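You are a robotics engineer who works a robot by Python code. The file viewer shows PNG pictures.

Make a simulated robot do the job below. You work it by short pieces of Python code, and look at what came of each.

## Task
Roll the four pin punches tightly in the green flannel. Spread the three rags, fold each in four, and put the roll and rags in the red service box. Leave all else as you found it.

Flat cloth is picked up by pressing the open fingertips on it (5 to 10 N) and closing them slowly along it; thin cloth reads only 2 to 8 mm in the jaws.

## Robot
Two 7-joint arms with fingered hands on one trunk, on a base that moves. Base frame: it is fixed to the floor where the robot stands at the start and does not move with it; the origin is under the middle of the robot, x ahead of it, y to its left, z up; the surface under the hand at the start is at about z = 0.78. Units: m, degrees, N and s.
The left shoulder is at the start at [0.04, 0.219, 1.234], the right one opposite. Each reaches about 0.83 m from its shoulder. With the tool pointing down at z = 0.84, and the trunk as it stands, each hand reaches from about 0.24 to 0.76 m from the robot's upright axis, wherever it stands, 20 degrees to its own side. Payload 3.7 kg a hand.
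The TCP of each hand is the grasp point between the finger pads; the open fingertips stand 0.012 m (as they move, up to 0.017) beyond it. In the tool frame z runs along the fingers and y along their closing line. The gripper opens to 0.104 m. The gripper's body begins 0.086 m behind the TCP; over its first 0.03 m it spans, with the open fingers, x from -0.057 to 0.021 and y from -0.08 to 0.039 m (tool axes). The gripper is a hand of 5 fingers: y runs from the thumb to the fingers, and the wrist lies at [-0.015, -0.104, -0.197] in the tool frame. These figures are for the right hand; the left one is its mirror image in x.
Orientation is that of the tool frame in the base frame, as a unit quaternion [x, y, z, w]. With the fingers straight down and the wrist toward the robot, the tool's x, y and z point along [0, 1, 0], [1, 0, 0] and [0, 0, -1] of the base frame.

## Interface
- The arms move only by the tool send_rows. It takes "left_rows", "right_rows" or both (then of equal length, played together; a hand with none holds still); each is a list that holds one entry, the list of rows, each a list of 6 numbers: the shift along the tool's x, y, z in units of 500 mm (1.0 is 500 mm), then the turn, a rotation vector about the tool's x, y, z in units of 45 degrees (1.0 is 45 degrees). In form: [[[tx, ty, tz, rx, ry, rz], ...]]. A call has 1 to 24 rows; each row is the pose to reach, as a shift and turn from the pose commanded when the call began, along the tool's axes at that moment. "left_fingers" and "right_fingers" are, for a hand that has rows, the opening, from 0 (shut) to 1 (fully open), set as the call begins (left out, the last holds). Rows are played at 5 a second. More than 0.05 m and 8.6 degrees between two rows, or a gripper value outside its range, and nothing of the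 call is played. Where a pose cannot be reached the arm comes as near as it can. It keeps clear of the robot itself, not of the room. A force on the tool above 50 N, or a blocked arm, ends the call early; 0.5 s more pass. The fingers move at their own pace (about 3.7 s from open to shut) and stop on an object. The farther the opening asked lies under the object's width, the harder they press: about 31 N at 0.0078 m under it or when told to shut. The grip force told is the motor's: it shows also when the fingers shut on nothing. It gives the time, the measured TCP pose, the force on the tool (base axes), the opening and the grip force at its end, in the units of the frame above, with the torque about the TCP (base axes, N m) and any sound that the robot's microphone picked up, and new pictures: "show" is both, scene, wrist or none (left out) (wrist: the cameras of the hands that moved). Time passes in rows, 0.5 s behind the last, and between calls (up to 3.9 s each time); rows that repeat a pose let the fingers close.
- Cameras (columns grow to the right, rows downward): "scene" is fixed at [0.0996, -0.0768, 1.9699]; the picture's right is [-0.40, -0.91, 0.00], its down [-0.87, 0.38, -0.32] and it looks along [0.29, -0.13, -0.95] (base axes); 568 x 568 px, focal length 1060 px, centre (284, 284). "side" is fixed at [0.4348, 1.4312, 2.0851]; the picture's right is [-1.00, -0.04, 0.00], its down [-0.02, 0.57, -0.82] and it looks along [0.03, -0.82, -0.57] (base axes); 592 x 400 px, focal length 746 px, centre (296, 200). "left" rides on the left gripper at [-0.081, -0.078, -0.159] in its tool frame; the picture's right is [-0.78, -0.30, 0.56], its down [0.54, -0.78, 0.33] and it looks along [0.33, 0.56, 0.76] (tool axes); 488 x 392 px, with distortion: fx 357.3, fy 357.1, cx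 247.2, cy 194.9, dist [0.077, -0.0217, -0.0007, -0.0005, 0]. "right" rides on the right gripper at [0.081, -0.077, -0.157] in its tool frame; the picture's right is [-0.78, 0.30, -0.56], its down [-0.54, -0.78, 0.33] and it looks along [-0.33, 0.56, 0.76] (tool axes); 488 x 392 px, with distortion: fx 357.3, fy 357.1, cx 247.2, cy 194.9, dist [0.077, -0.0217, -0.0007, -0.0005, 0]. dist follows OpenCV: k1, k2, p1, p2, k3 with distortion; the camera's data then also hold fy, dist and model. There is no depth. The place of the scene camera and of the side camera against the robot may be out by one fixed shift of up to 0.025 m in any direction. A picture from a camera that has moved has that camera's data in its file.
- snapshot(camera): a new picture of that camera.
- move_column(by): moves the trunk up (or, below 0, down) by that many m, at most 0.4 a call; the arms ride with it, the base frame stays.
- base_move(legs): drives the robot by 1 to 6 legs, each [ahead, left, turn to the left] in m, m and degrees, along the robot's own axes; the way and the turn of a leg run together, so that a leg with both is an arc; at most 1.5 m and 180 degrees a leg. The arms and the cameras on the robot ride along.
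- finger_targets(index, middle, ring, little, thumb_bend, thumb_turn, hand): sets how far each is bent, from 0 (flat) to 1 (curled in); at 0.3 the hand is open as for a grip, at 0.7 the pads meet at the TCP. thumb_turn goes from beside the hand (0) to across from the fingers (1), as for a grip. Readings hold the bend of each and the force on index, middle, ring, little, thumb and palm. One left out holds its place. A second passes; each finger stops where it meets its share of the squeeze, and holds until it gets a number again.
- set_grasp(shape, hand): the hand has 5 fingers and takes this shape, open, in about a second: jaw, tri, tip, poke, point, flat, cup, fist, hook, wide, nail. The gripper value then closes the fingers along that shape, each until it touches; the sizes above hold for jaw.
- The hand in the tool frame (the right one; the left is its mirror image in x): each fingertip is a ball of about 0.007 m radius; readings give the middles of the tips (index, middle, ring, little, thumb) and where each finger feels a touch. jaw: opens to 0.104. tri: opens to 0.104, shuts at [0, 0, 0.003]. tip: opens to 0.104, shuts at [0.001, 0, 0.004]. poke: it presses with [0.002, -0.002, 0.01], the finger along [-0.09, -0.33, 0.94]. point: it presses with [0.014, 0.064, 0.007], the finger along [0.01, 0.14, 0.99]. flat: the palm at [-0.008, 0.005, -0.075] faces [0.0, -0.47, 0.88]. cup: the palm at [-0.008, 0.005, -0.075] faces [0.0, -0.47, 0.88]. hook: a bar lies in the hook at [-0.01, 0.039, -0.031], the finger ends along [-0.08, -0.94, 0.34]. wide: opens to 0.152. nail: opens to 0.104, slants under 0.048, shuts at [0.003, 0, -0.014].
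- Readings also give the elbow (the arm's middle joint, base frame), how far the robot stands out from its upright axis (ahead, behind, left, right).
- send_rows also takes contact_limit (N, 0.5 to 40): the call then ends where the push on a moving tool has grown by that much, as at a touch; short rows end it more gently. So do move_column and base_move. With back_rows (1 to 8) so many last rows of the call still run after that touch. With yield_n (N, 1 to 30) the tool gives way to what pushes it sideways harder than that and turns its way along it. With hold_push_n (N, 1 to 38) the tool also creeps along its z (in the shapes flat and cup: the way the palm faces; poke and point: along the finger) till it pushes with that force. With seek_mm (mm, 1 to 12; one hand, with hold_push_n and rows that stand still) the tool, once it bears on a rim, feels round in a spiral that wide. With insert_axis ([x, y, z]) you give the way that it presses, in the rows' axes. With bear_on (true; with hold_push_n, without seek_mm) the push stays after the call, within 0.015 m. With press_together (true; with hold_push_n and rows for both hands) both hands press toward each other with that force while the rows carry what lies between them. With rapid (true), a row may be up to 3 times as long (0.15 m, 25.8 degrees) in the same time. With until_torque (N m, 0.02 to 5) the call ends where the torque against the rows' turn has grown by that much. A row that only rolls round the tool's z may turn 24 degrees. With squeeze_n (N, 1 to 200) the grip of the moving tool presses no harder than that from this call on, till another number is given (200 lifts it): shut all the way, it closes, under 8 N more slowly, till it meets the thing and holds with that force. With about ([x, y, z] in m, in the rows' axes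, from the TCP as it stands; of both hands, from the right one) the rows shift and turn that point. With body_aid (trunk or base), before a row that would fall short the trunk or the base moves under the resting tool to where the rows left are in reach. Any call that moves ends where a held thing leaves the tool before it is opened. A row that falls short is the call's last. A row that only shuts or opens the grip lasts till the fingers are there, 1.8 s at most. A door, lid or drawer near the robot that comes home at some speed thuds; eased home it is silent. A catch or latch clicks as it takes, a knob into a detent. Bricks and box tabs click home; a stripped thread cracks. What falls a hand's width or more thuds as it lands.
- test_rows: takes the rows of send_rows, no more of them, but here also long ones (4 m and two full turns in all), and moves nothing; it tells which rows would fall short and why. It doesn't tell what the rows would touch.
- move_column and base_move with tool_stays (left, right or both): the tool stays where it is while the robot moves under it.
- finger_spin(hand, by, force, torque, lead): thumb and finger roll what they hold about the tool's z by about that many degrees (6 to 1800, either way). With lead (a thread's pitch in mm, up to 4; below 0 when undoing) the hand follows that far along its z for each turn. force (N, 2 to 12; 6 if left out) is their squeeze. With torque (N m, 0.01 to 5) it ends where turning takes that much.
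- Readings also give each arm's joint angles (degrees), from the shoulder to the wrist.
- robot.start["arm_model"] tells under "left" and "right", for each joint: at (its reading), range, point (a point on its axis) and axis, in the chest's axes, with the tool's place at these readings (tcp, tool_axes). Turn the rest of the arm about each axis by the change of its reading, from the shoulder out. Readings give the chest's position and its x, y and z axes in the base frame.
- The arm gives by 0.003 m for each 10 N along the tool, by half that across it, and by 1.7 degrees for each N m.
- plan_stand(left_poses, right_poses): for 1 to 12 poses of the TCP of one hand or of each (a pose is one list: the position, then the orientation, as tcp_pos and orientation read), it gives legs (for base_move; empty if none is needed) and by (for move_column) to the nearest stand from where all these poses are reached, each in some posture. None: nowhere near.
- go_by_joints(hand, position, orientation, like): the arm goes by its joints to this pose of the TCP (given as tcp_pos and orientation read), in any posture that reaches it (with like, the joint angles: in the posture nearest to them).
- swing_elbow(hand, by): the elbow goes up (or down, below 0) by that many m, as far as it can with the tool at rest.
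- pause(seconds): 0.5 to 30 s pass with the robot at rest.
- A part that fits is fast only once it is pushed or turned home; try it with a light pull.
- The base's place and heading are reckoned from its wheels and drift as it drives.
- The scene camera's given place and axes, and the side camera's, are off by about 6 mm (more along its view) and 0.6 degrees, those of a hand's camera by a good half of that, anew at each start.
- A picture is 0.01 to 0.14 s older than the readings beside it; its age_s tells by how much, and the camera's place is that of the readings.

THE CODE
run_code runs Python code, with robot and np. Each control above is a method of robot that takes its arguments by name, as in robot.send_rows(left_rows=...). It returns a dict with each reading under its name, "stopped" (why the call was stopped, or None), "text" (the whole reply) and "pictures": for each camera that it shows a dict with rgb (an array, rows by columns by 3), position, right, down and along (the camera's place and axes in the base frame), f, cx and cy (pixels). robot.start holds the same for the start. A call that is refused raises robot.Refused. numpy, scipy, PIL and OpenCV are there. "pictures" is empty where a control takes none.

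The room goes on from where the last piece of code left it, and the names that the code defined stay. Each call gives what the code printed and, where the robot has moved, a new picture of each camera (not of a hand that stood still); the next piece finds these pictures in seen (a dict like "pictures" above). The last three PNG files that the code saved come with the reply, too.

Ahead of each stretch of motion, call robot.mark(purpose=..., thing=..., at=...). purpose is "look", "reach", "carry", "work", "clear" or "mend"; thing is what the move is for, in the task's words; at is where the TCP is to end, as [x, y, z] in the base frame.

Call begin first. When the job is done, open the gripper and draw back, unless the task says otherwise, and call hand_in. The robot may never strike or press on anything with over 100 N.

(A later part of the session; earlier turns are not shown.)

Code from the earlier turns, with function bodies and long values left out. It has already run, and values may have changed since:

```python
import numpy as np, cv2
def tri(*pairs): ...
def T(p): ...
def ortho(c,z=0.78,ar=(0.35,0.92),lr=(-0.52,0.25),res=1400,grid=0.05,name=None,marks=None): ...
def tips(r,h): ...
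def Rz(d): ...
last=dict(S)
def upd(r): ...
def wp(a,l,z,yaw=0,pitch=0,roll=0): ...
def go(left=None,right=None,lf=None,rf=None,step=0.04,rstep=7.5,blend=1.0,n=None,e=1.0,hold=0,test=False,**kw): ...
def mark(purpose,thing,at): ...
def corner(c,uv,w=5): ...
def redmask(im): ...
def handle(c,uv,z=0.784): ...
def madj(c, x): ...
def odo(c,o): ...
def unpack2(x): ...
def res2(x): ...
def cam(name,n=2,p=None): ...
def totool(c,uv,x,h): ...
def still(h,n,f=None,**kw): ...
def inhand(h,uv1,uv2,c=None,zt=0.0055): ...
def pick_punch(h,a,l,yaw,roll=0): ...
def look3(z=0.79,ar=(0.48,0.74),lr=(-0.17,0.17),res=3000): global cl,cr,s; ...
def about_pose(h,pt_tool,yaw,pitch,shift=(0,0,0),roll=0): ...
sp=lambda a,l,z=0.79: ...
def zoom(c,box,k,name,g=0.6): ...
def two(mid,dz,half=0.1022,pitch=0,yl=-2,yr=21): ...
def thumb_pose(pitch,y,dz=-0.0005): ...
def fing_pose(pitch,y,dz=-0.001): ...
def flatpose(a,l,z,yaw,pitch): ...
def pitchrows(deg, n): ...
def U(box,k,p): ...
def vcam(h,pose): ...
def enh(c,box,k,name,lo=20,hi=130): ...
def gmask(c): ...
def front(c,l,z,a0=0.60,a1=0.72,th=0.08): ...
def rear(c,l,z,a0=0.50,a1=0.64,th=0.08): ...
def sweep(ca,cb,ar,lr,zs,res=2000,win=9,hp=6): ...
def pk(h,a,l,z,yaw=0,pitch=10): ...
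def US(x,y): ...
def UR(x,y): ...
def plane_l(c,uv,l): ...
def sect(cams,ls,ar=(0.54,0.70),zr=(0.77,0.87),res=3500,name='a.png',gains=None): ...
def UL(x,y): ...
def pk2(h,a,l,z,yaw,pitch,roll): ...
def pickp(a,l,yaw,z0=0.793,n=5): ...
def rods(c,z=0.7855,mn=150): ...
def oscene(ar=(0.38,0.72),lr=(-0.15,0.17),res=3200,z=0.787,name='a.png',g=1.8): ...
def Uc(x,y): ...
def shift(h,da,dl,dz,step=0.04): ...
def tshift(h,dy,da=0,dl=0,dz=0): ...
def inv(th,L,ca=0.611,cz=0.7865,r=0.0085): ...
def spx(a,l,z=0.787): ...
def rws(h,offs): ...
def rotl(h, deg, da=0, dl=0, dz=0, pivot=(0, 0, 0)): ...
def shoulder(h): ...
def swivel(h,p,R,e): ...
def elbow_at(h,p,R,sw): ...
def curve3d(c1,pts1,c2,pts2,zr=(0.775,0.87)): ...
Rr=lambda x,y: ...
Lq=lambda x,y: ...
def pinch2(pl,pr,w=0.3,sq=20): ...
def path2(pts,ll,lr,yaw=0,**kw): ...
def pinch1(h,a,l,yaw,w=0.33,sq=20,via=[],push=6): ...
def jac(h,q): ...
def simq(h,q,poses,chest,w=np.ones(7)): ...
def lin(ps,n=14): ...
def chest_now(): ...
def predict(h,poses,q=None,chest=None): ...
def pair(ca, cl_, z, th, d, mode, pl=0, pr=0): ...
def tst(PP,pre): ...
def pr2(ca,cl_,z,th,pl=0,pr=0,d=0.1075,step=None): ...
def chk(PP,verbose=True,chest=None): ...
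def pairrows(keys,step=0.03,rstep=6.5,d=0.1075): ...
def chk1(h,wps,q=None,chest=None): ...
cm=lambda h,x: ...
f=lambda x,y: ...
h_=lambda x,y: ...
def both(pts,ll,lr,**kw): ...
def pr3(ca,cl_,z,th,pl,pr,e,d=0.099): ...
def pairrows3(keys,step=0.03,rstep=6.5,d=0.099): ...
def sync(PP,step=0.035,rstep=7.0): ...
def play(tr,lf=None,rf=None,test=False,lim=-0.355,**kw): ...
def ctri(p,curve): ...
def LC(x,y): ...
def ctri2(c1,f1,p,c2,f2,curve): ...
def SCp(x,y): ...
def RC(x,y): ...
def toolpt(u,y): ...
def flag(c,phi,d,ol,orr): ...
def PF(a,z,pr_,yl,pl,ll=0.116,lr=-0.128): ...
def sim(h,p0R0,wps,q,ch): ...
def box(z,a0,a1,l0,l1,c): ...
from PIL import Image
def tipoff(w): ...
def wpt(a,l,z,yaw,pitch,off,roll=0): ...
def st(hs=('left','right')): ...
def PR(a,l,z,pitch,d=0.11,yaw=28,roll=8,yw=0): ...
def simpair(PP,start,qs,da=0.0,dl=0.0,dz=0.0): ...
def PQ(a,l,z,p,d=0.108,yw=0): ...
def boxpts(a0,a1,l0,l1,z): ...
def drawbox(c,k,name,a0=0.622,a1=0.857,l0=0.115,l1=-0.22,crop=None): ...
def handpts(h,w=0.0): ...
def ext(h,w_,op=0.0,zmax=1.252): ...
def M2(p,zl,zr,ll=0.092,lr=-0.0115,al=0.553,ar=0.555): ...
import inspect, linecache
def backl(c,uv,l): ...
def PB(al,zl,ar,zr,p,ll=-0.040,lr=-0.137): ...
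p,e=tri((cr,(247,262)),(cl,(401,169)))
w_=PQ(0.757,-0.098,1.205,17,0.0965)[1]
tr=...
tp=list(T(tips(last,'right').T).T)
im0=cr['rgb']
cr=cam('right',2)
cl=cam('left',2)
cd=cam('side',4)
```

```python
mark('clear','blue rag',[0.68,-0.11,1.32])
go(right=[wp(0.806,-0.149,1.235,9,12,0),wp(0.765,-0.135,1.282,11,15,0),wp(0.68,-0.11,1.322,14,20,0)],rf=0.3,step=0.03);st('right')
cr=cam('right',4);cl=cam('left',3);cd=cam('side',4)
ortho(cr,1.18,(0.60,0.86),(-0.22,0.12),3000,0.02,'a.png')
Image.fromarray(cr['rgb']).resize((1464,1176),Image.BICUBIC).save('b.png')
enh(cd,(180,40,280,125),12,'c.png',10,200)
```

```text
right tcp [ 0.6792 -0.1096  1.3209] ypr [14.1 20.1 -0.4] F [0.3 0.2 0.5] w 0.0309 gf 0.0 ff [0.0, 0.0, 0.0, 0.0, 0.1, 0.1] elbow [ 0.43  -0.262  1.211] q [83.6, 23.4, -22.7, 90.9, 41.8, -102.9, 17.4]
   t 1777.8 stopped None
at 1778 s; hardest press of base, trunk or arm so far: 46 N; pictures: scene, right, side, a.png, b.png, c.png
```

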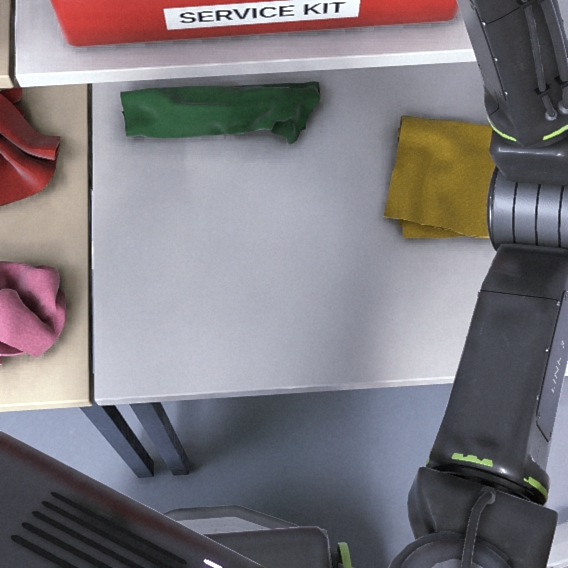

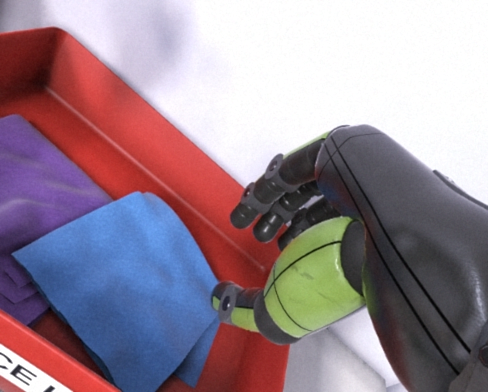

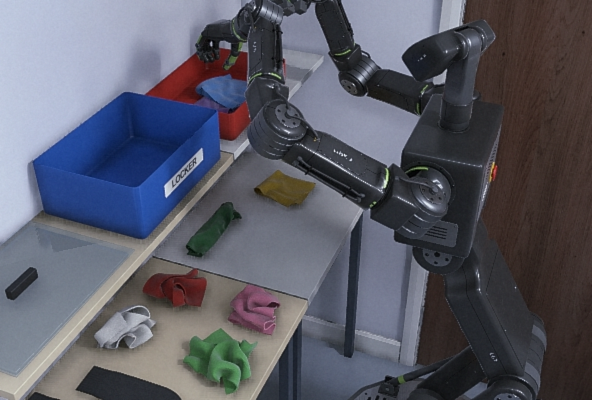

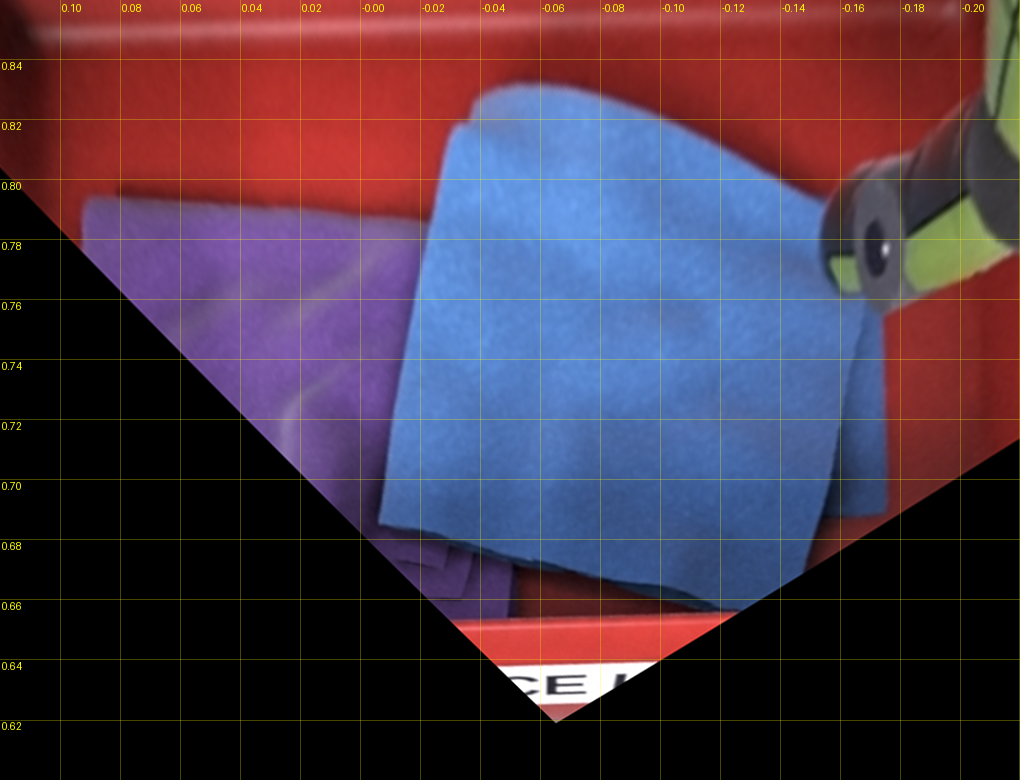

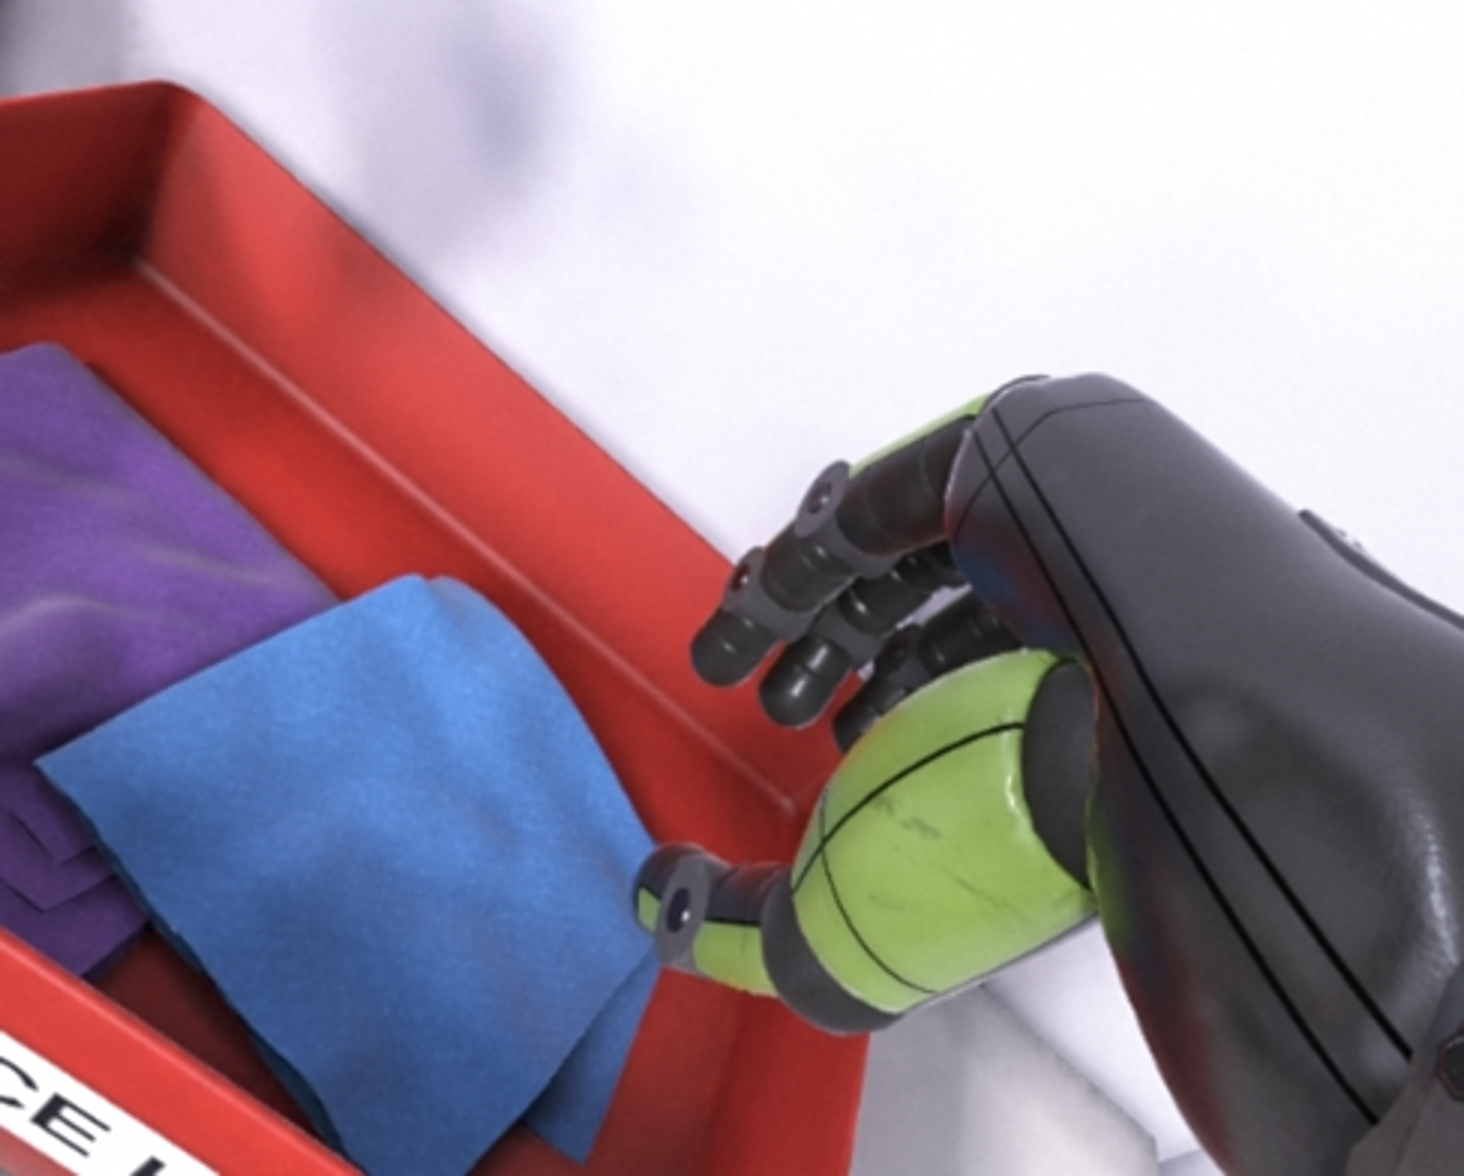

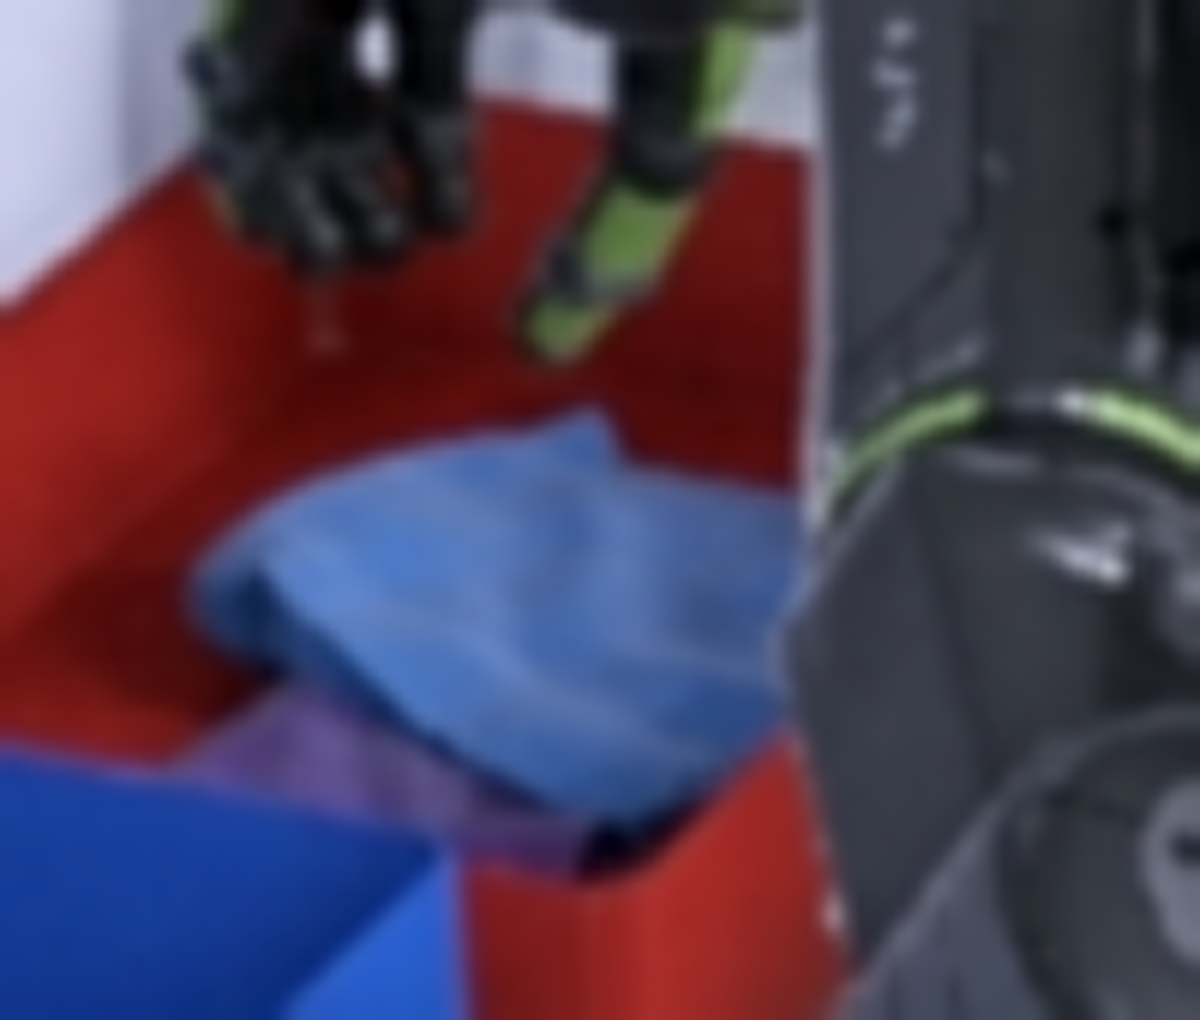

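```python
mark('reach','yellow rag',[0.70,-0.29,0.80])
upd(robot.base_move(legs=[[-0.07,0,0]]));st()
PRr=[wp(0.545,-0.095,1.325,8,40,0),wp(0.52,-0.075,1.23,4,39,0),wp(0.485,-0.055,1.08,2,25)]
PLl=[wp(0.54,0.13,1.33,-12,36),wp(0.515,0.19,1.22,-6,36),wp(0.50,0.24,1.07,-3,24)]
tr=sync(list(zip(PLl,PRr)),0.035,7);play(tr,test='q')
cs=cam('scene',4)
oscene((0.52,0.80),(-0.42,-0.12),3400,0.787,'a.png',1.6)
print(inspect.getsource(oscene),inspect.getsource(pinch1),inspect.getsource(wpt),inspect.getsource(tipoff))
```

```text
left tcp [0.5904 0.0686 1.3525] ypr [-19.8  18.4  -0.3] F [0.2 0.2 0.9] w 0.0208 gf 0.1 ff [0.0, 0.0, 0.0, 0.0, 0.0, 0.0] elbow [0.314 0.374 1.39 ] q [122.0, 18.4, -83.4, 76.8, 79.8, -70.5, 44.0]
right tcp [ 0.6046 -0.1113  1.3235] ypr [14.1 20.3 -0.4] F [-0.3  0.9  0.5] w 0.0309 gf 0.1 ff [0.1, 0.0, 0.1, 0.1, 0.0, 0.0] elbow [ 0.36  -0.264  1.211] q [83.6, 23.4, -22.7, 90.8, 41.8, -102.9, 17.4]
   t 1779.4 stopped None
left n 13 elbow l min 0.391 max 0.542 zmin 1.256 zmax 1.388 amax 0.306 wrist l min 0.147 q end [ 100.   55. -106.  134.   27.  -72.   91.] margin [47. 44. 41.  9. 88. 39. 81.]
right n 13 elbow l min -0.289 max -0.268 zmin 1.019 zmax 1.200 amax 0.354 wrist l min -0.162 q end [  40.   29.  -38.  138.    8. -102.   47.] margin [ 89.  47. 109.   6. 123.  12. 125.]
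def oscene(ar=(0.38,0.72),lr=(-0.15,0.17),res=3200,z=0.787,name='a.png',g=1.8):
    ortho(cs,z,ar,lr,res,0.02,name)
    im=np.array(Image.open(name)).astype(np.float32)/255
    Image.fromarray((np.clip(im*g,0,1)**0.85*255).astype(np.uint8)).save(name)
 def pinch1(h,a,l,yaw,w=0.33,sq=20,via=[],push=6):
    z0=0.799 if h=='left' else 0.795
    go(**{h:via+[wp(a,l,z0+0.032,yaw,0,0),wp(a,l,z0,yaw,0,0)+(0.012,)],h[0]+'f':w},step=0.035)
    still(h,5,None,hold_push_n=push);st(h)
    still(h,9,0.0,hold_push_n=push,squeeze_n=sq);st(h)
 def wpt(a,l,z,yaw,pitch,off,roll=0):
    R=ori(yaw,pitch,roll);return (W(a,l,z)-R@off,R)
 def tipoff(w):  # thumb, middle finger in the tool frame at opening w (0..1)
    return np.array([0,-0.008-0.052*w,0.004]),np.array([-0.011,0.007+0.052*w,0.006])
at 1779 s; hardest press of base, trunk or arm so far: 46 N; pictures: scene, right, left, side, a.png
```

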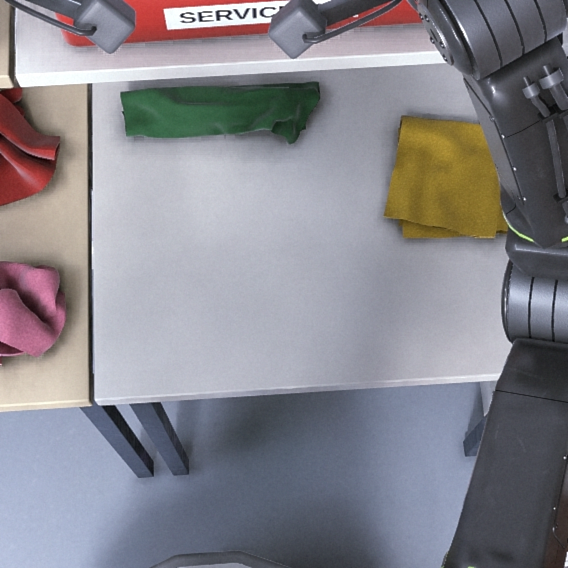

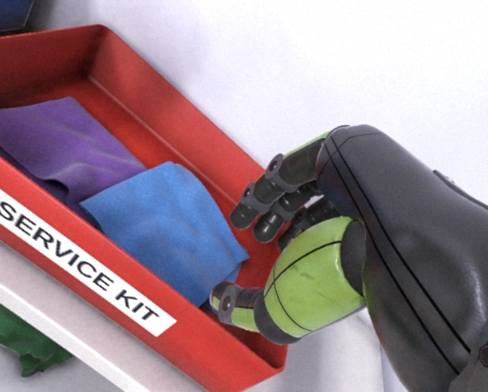

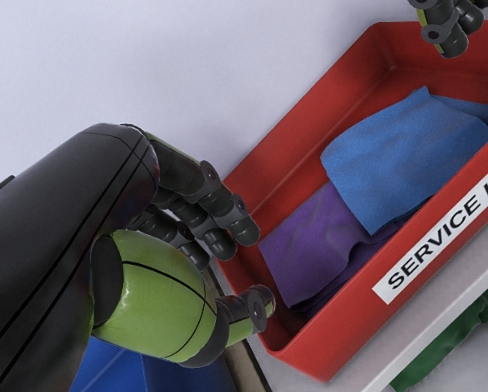

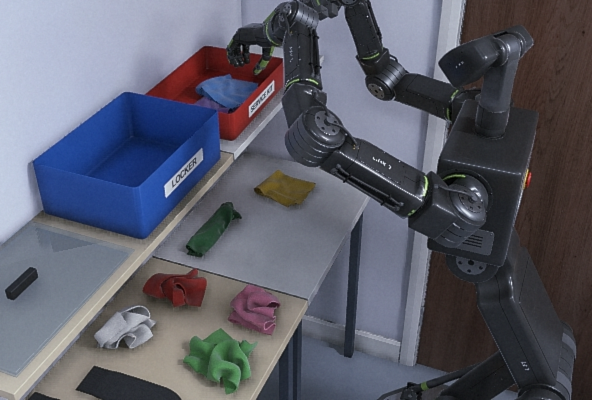

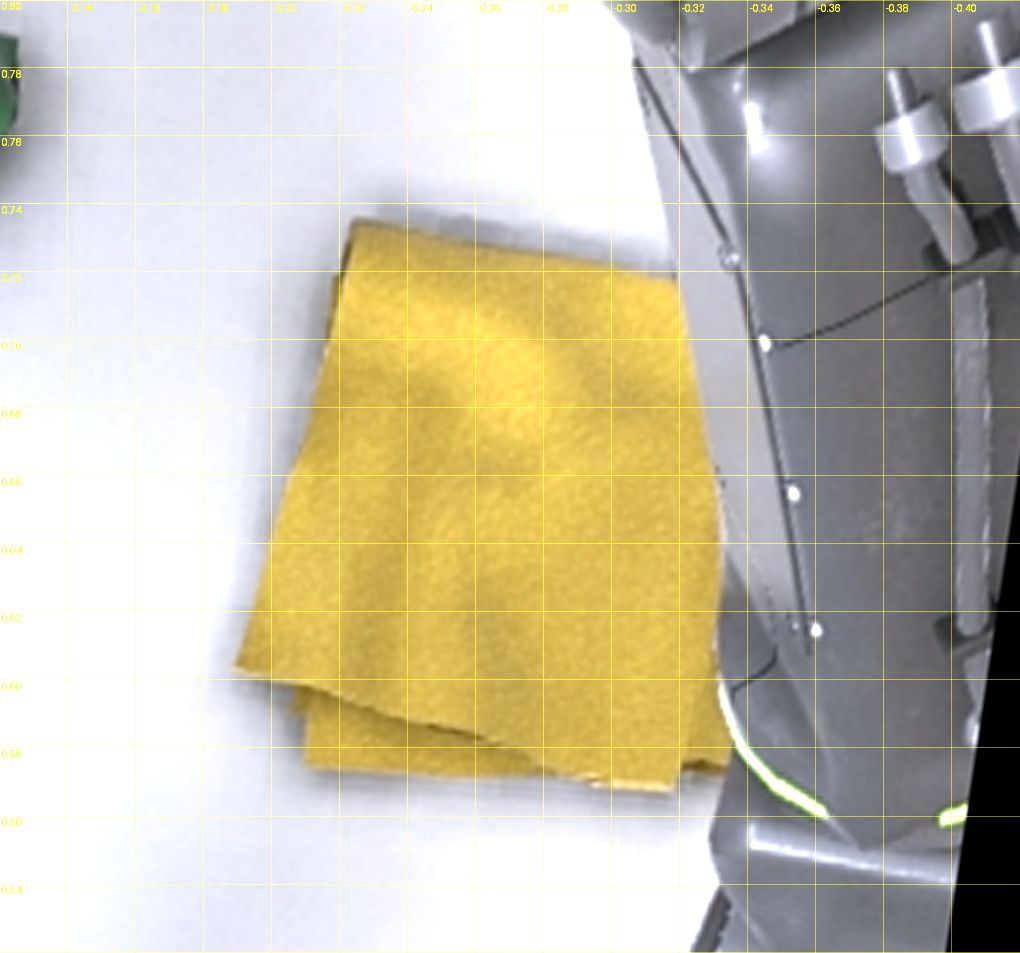

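```python
PRr=[wp(0.545,-0.095,1.325,8,40,0),wp(0.52,-0.075,1.23,4,39,0),wp(0.50,-0.06,1.08,2,25),wp(0.53,-0.08,0.96,0,12)]
PLl=[wp(0.54,0.13,1.33,-12,36),wp(0.515,0.19,1.22,-6,36),wp(0.50,0.24,1.07,-3,24),wp(0.52,0.25,0.95,-5,12)]
tr=sync(list(zip(PLl,PRr)),0.035,7);play(tr,test='q')
play(tr,0.6,0.5);st()
cs=cam('scene',4)
oscene((0.52,0.80),(-0.42,-0.12),3400,0.787,'a.png',1.4)
for y in (-11,-5):
    chk1('right',[wp(0.62,-0.2,0.88,y/2,6),wp(0.70,-0.28,0.835,y,3),wp(0.712,-0.283,0.793,y,2)])
```

```text
left n 16 elbow l min 0.392 max 0.541 zmin 1.219 zmax 1.388 amax 0.306 wrist l min 0.147 q end [  90.   51. -112.  120.   26.  -59.   88.] margin [47. 45. 35.  9. 88. 39. 81.]
right n 16 elbow l min -0.301 max -0.268 zmin 0.999 zmax 1.200 amax 0.354 wrist l min -0.161 q end [ 32.  31. -37. 119.  12. -87.  46.] margin [ 89.  47. 110.   8. 123.  13. 126.]
left tcp [0.5241 0.2495 0.9486] ypr [-5.2 12.1 -0. ] F [ 0.  -0.1  0.1] w 0.0608 gf 0.1 ff [0.1, 0.1, 0.1, 0.1, 0.1, 0.0] elbow [0.263 0.529 1.216] q [89.5, 51.5, -111.0, 119.9, 25.9, -58.7, 87.7]
right tcp [ 0.533  -0.0808  0.9581] ypr [-0.2 12.  -0.1] F [0.1 0.6 0.3] w 0.051 gf 0.1 ff [0.0, 0.0, 0.0, 0.1, 0.0, 0.0] elbow [ 0.225 -0.301  0.997] q [31.7, 31.1, -37.0, 119.6, 11.7, -87.2, 45.6]
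   t 1783.7 stopped None
right [ 0.62 -0.2   0.88] [ 34.  35. -32.  89.  23. -66.  35.] elbow [ 0.23  -0.32   1.017] min l -0.321 wrist [ 0.495 -0.203  1.065] mg 25.0
right [ 0.7   -0.28   0.835] [ 49.  28. -33.  49.  29. -50.  20.] elbow [ 0.292 -0.282  1.05 ] min l -0.320 wrist [ 0.585 -0.273  1.026] mg 47.0
right [ 0.712 -0.283  0.793] [ 54.  21. -33.  28.  32. -39.  12.] elbow [ 0.318 -0.247  1.064] min l -0.282 wrist [ 0.6   -0.276  0.986] mg 26.0
right [ 0.62 -0.2   0.88] [ 34.  36. -32.  89.  26. -64.  32.] elbow [ 0.229 -0.324  1.02 ] min l -0.325 wrist [ 0.495 -0.21   1.065] mg 25.0
right [ 0.7   -0.28   0.835] [ 49.  29. -34.  48.  36. -48.  11.] elbow [ 0.292 -0.286  1.054] min l -0.324 wrist [ 0.584 -0.285  1.026] mg 46.0
right [ 0.712 -0.283  0.793] [ 55.  21. -34.  26.  41. -38.  -1.] elbow [ 0.321 -0.249  1.069] min l -0.286 wrist [ 0.6   -0.288  0.986] mg 24.0
at 1784 s; hardest press of base, trunk or arm so far: 46 N; pictures: scene, right, left, side, a.png
```

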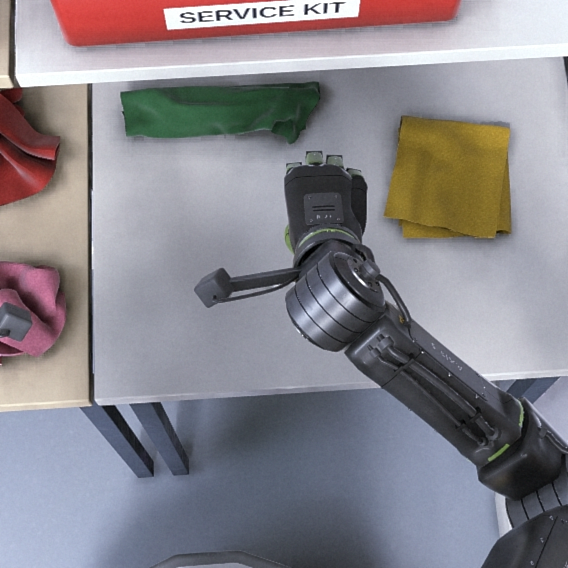

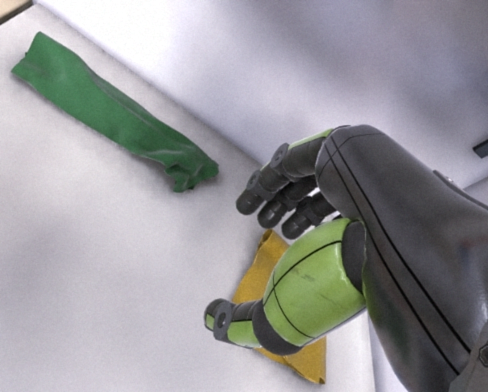

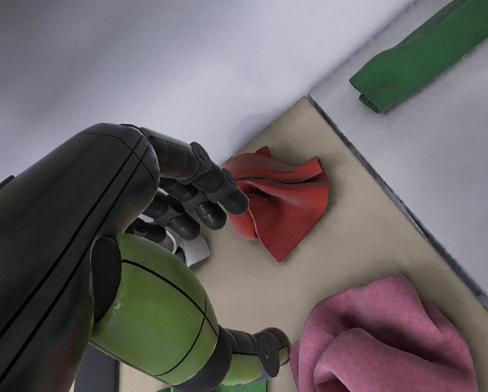

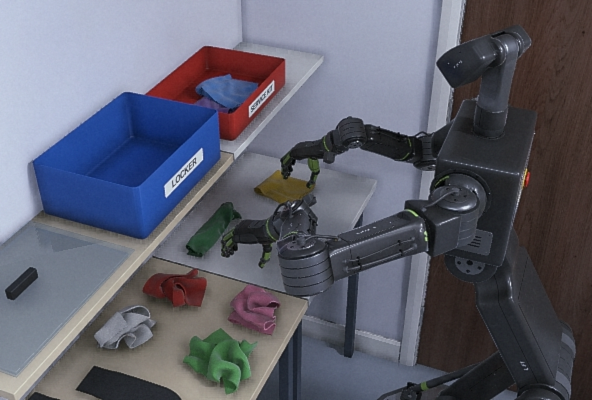

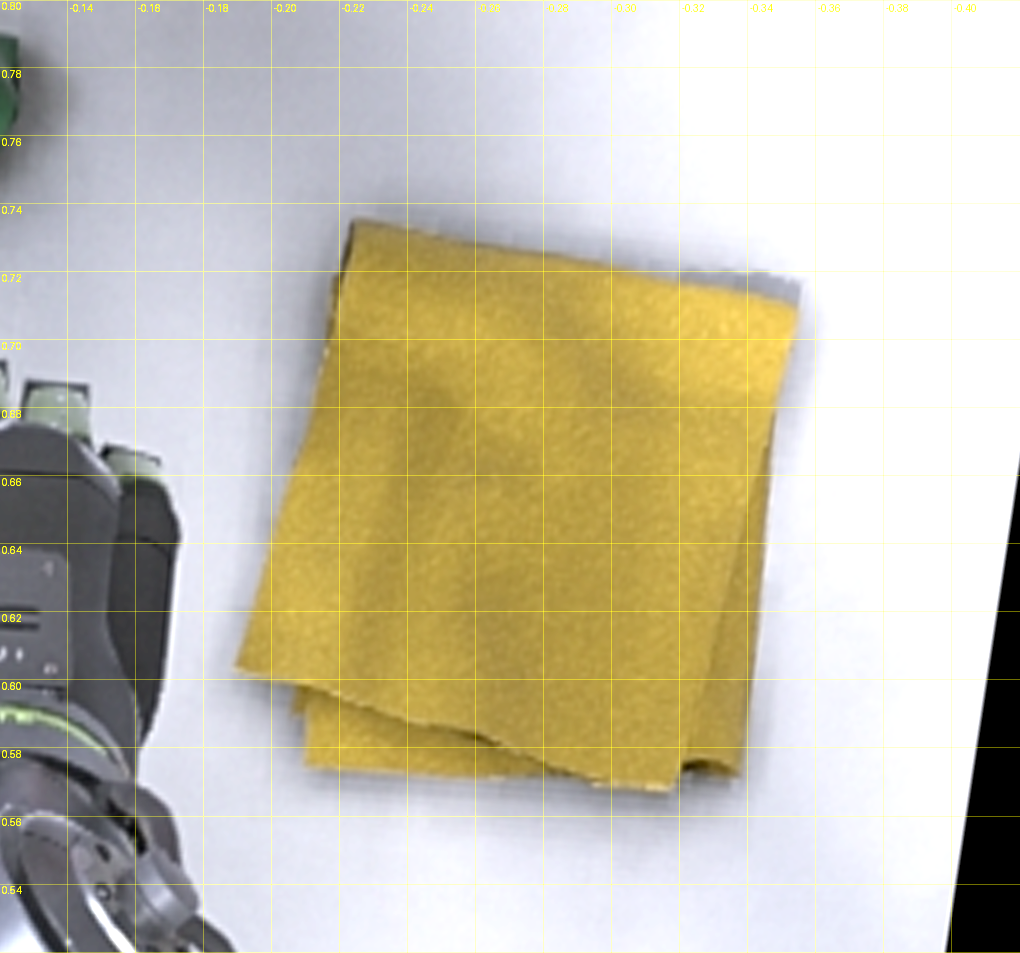

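```python
ks=sorted([k for k in linecache.cache if k.startswith('code')],key=lambda s:int(s[4:]))
Y=-11
P=[wp(0.635,-0.16,0.885,-5,6),wp(0.70,-0.27,0.845,Y,1),wp(0.715,-0.284,0.818,Y,-1)]
go(right=P,test='q',step=0.035)
go(right=P,rf=0.38,step=0.035);st('right')
cr=cam('right',3)
tp=list(T(tips(last,'right').T).T);print(np.array(tp).round(4))
ortho(cr,0.787,(0.60,0.78),(-0.38,-0.18),4600,0.02,'a.png',marks=tp);
Image.fromarray(cr['rgb']).resize((976,784),Image.LANCZOS).save('b.png')
```

```text
right n 11 elbow l min -0.303 max -0.247 zmin 0.999 zmax 1.080 amax 0.328 wrist l min -0.279 q end [ 58.  21. -33.  27.  33. -45.  10.] margin [ 98.  44. 111.  25. 131.  31. 127.]
right tcp [ 0.7155 -0.2832  0.8174] ypr [-11.1  -1.3  -0.2] F [0.2 0.9 0.3] w 0.04 gf 0.0 ff [0.1, 0.0, 0.0, 0.0, 0.0, 0.1] elbow [ 0.325 -0.252  1.076] q [56.9, 21.6, -32.9, 30.1, 32.1, -46.4, 11.4]
   t 1787.1 stopped None
[[ 0.7425 -0.2823  0.8127]
 [ 0.7391 -0.2992  0.8121]
 [ 0.7364 -0.3152  0.8163]
 [ 0.7378 -0.331   0.8288]
 [ 0.6874 -0.2784  0.8147]]
at 1787 s; hardest press of base, trunk or arm so far: 46 N; pictures: scene, right, side, a.png, b.png
```

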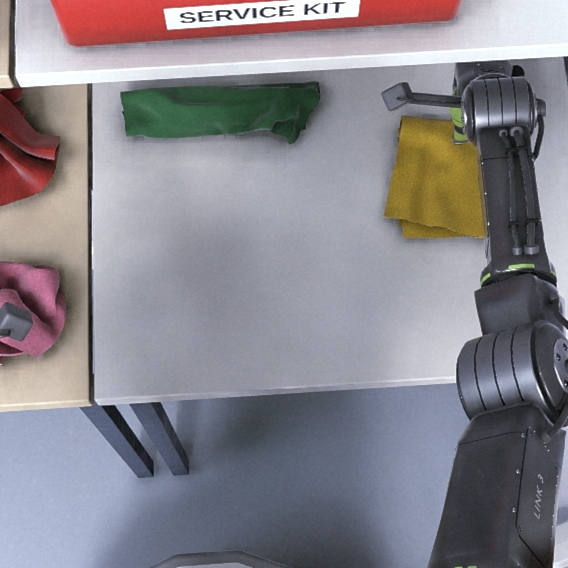

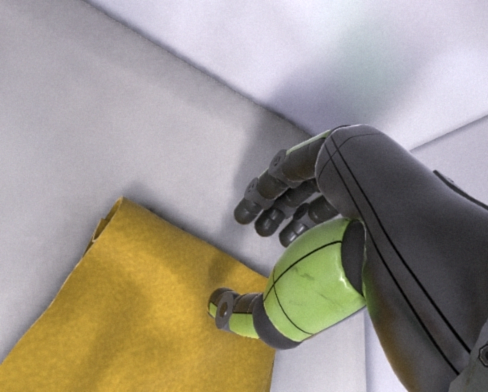

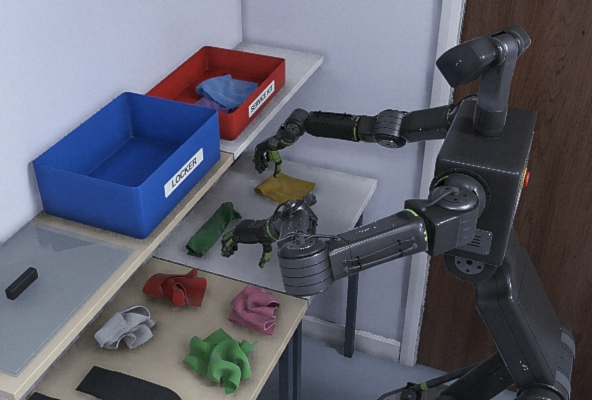

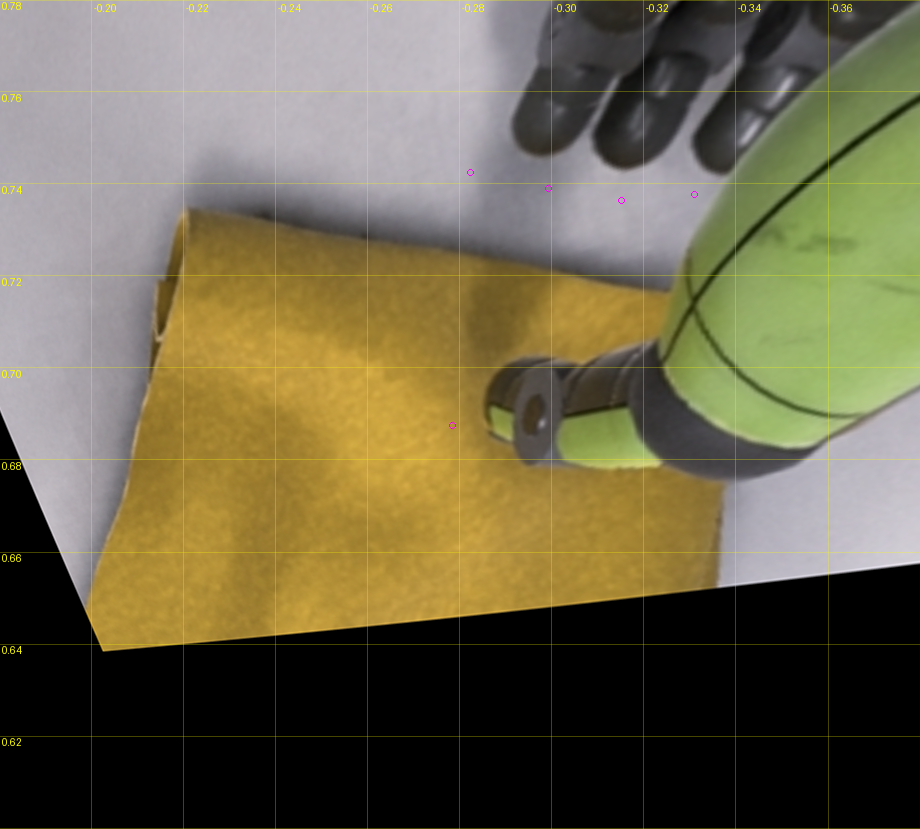

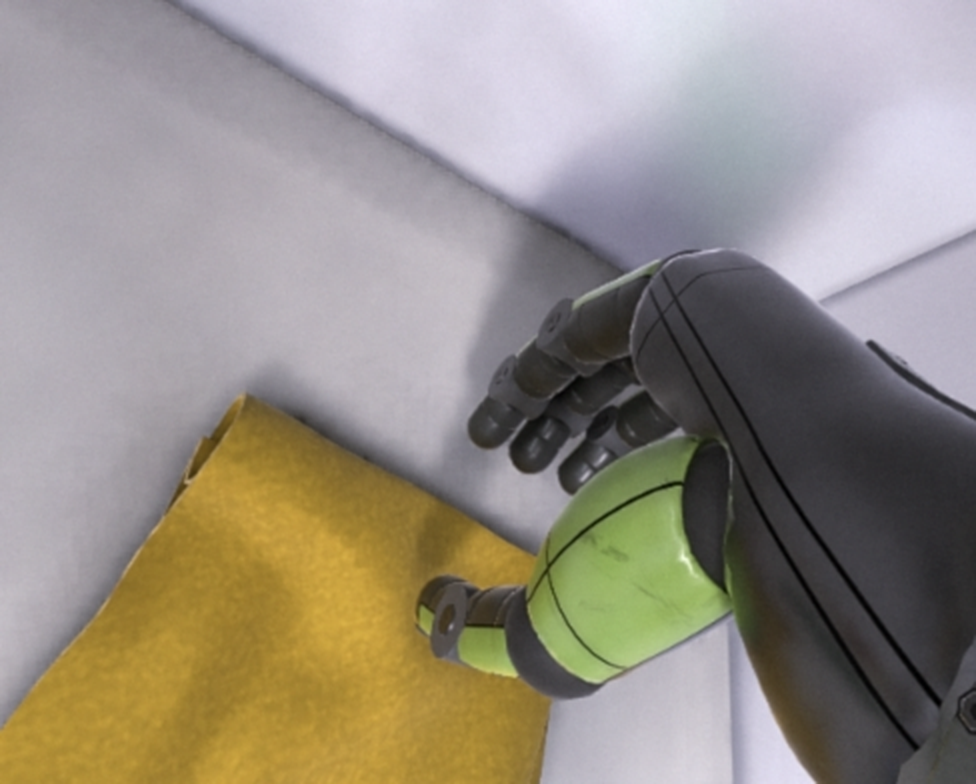

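```python
go(right=[wp(0.712,-0.283,0.7945,Y,-2)],step=0.008,contact_limit=4);st('right')
still('right',5,None,hold_push_n=5);st('right')
print(T(np.array(last['right_torque'])).round(3),T(tips(last,'right').T).T.round(4))
cr=cam('right',2);im0=cr['rgb']
Image.fromarray(im0).resize((976,784),Image.LANCZOS).save('b.png')
```

```text
right tcp [ 0.7114 -0.2833  0.794 ] ypr [-10.7  -2.1   0. ] F [-0.1  0.8  0.3] w 0.04 gf 0.1 ff [0.0, 0.0, 0.0, 0.1, 0.1, 0.1] elbow [ 0.331 -0.239  1.08 ] q [58.1, 19.1, -32.2, 21.8, 33.8, -41.8, 7.0]
   t 1788.7 stopped None
right tcp [ 0.7124 -0.2826  0.7887] ypr [-10.7  -2.1   0. ] F [-0.   0.1  4.6] w 0.0403 gf 0.1 ff [0.1, 0.0, 0.0, 0.0, 0.0, 0.0] elbow [ 0.34  -0.227  1.09 ] q [60.6, 17.0, -31.6, 14.7, 35.0, -38.4, 3.6]
   t 1789.9 stopped None
[-0.078  0.153 -0.05 ] [[ 0.7393 -0.2815  0.7836]
 [ 0.7361 -0.2985  0.783 ]
 [ 0.7335 -0.3145  0.7871]
 [ 0.7352 -0.3304  0.7996]
 [ 0.6843 -0.278   0.7864]]
at 1790 s; hardest press of base, trunk or arm so far: 46 N; pictures: scene, right, side, b.png
```

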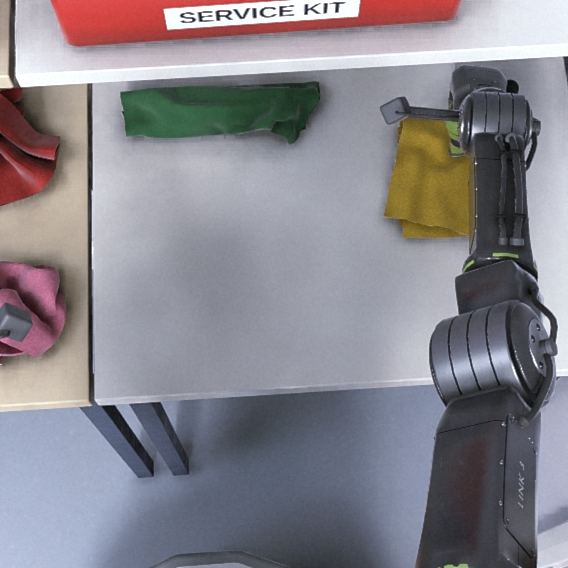

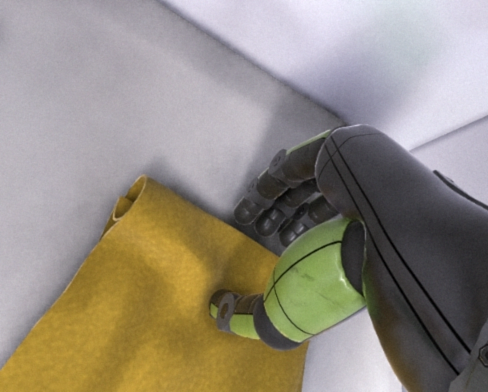

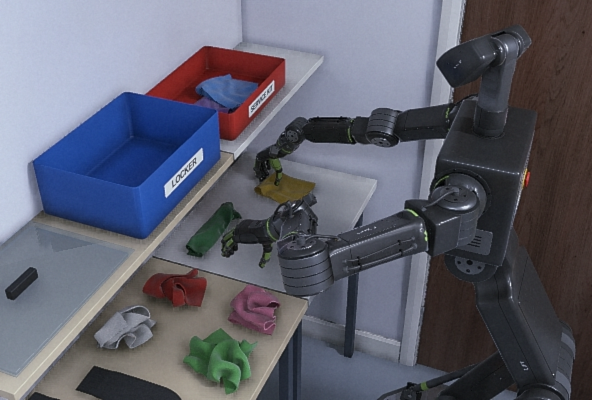

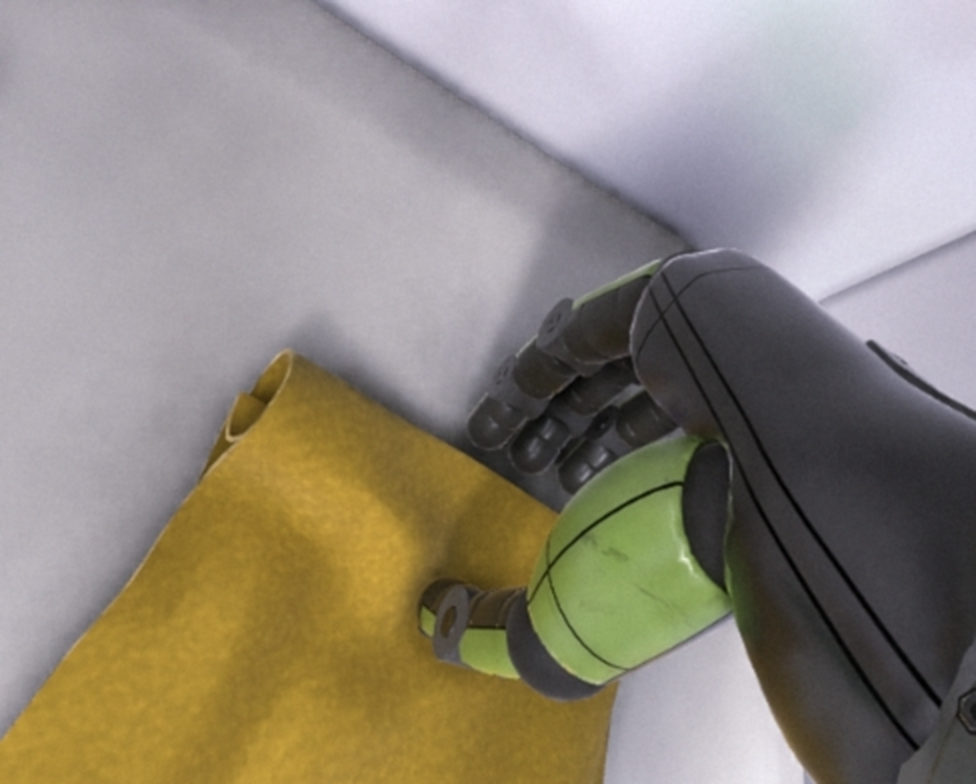

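```python
sh=[0.0025,0.005,0.0075,0.010,0.0125,0.0148,0.016,0.016,0.016,0.016,0.016]
rows=[[0,-s/0.5,0,0,0,0] for s in sh]
upd(robot.send_rows(right_rows=[rows],right_fingers=0.0,hold_push_n=5,squeeze_n=21));st('right')
print(T(tips(last,'right').T).T.round(4))
cr=cam('right',2);cs=cam('scene',3)
Image.fromarray(cr['rgb']).resize((976,784),Image.LANCZOS).save('b.png')
oscene((0.52,0.80),(-0.42,-0.12),3400,0.787,'a.png',1.4)
```

```text
right tcp [ 0.6966 -0.2789  0.7901] ypr [-10.6  -1.8   0.2] F [0.5 1.2 4.1] w 0.0 gf 20.8 ff [0.1, 0.0, 0.1, 0.0, 0.0, 0.1] elbow [ 0.309 -0.259  1.055] q [51.7, 22.8, -32.3, 35.0, 31.7, -45.9, 13.1]
   t 1792.6 stopped None
[[ 0.7015 -0.2702  0.7864]
 [ 0.6973 -0.2916  0.7854]
 [ 0.6917 -0.3068  0.7902]
 [ 0.6913 -0.3203  0.8011]
 [ 0.686  -0.2768  0.7871]]
at 1793 s; hardest press of base, trunk or arm so far: 46 N; pictures: scene, right, side, b.png, a.png
```

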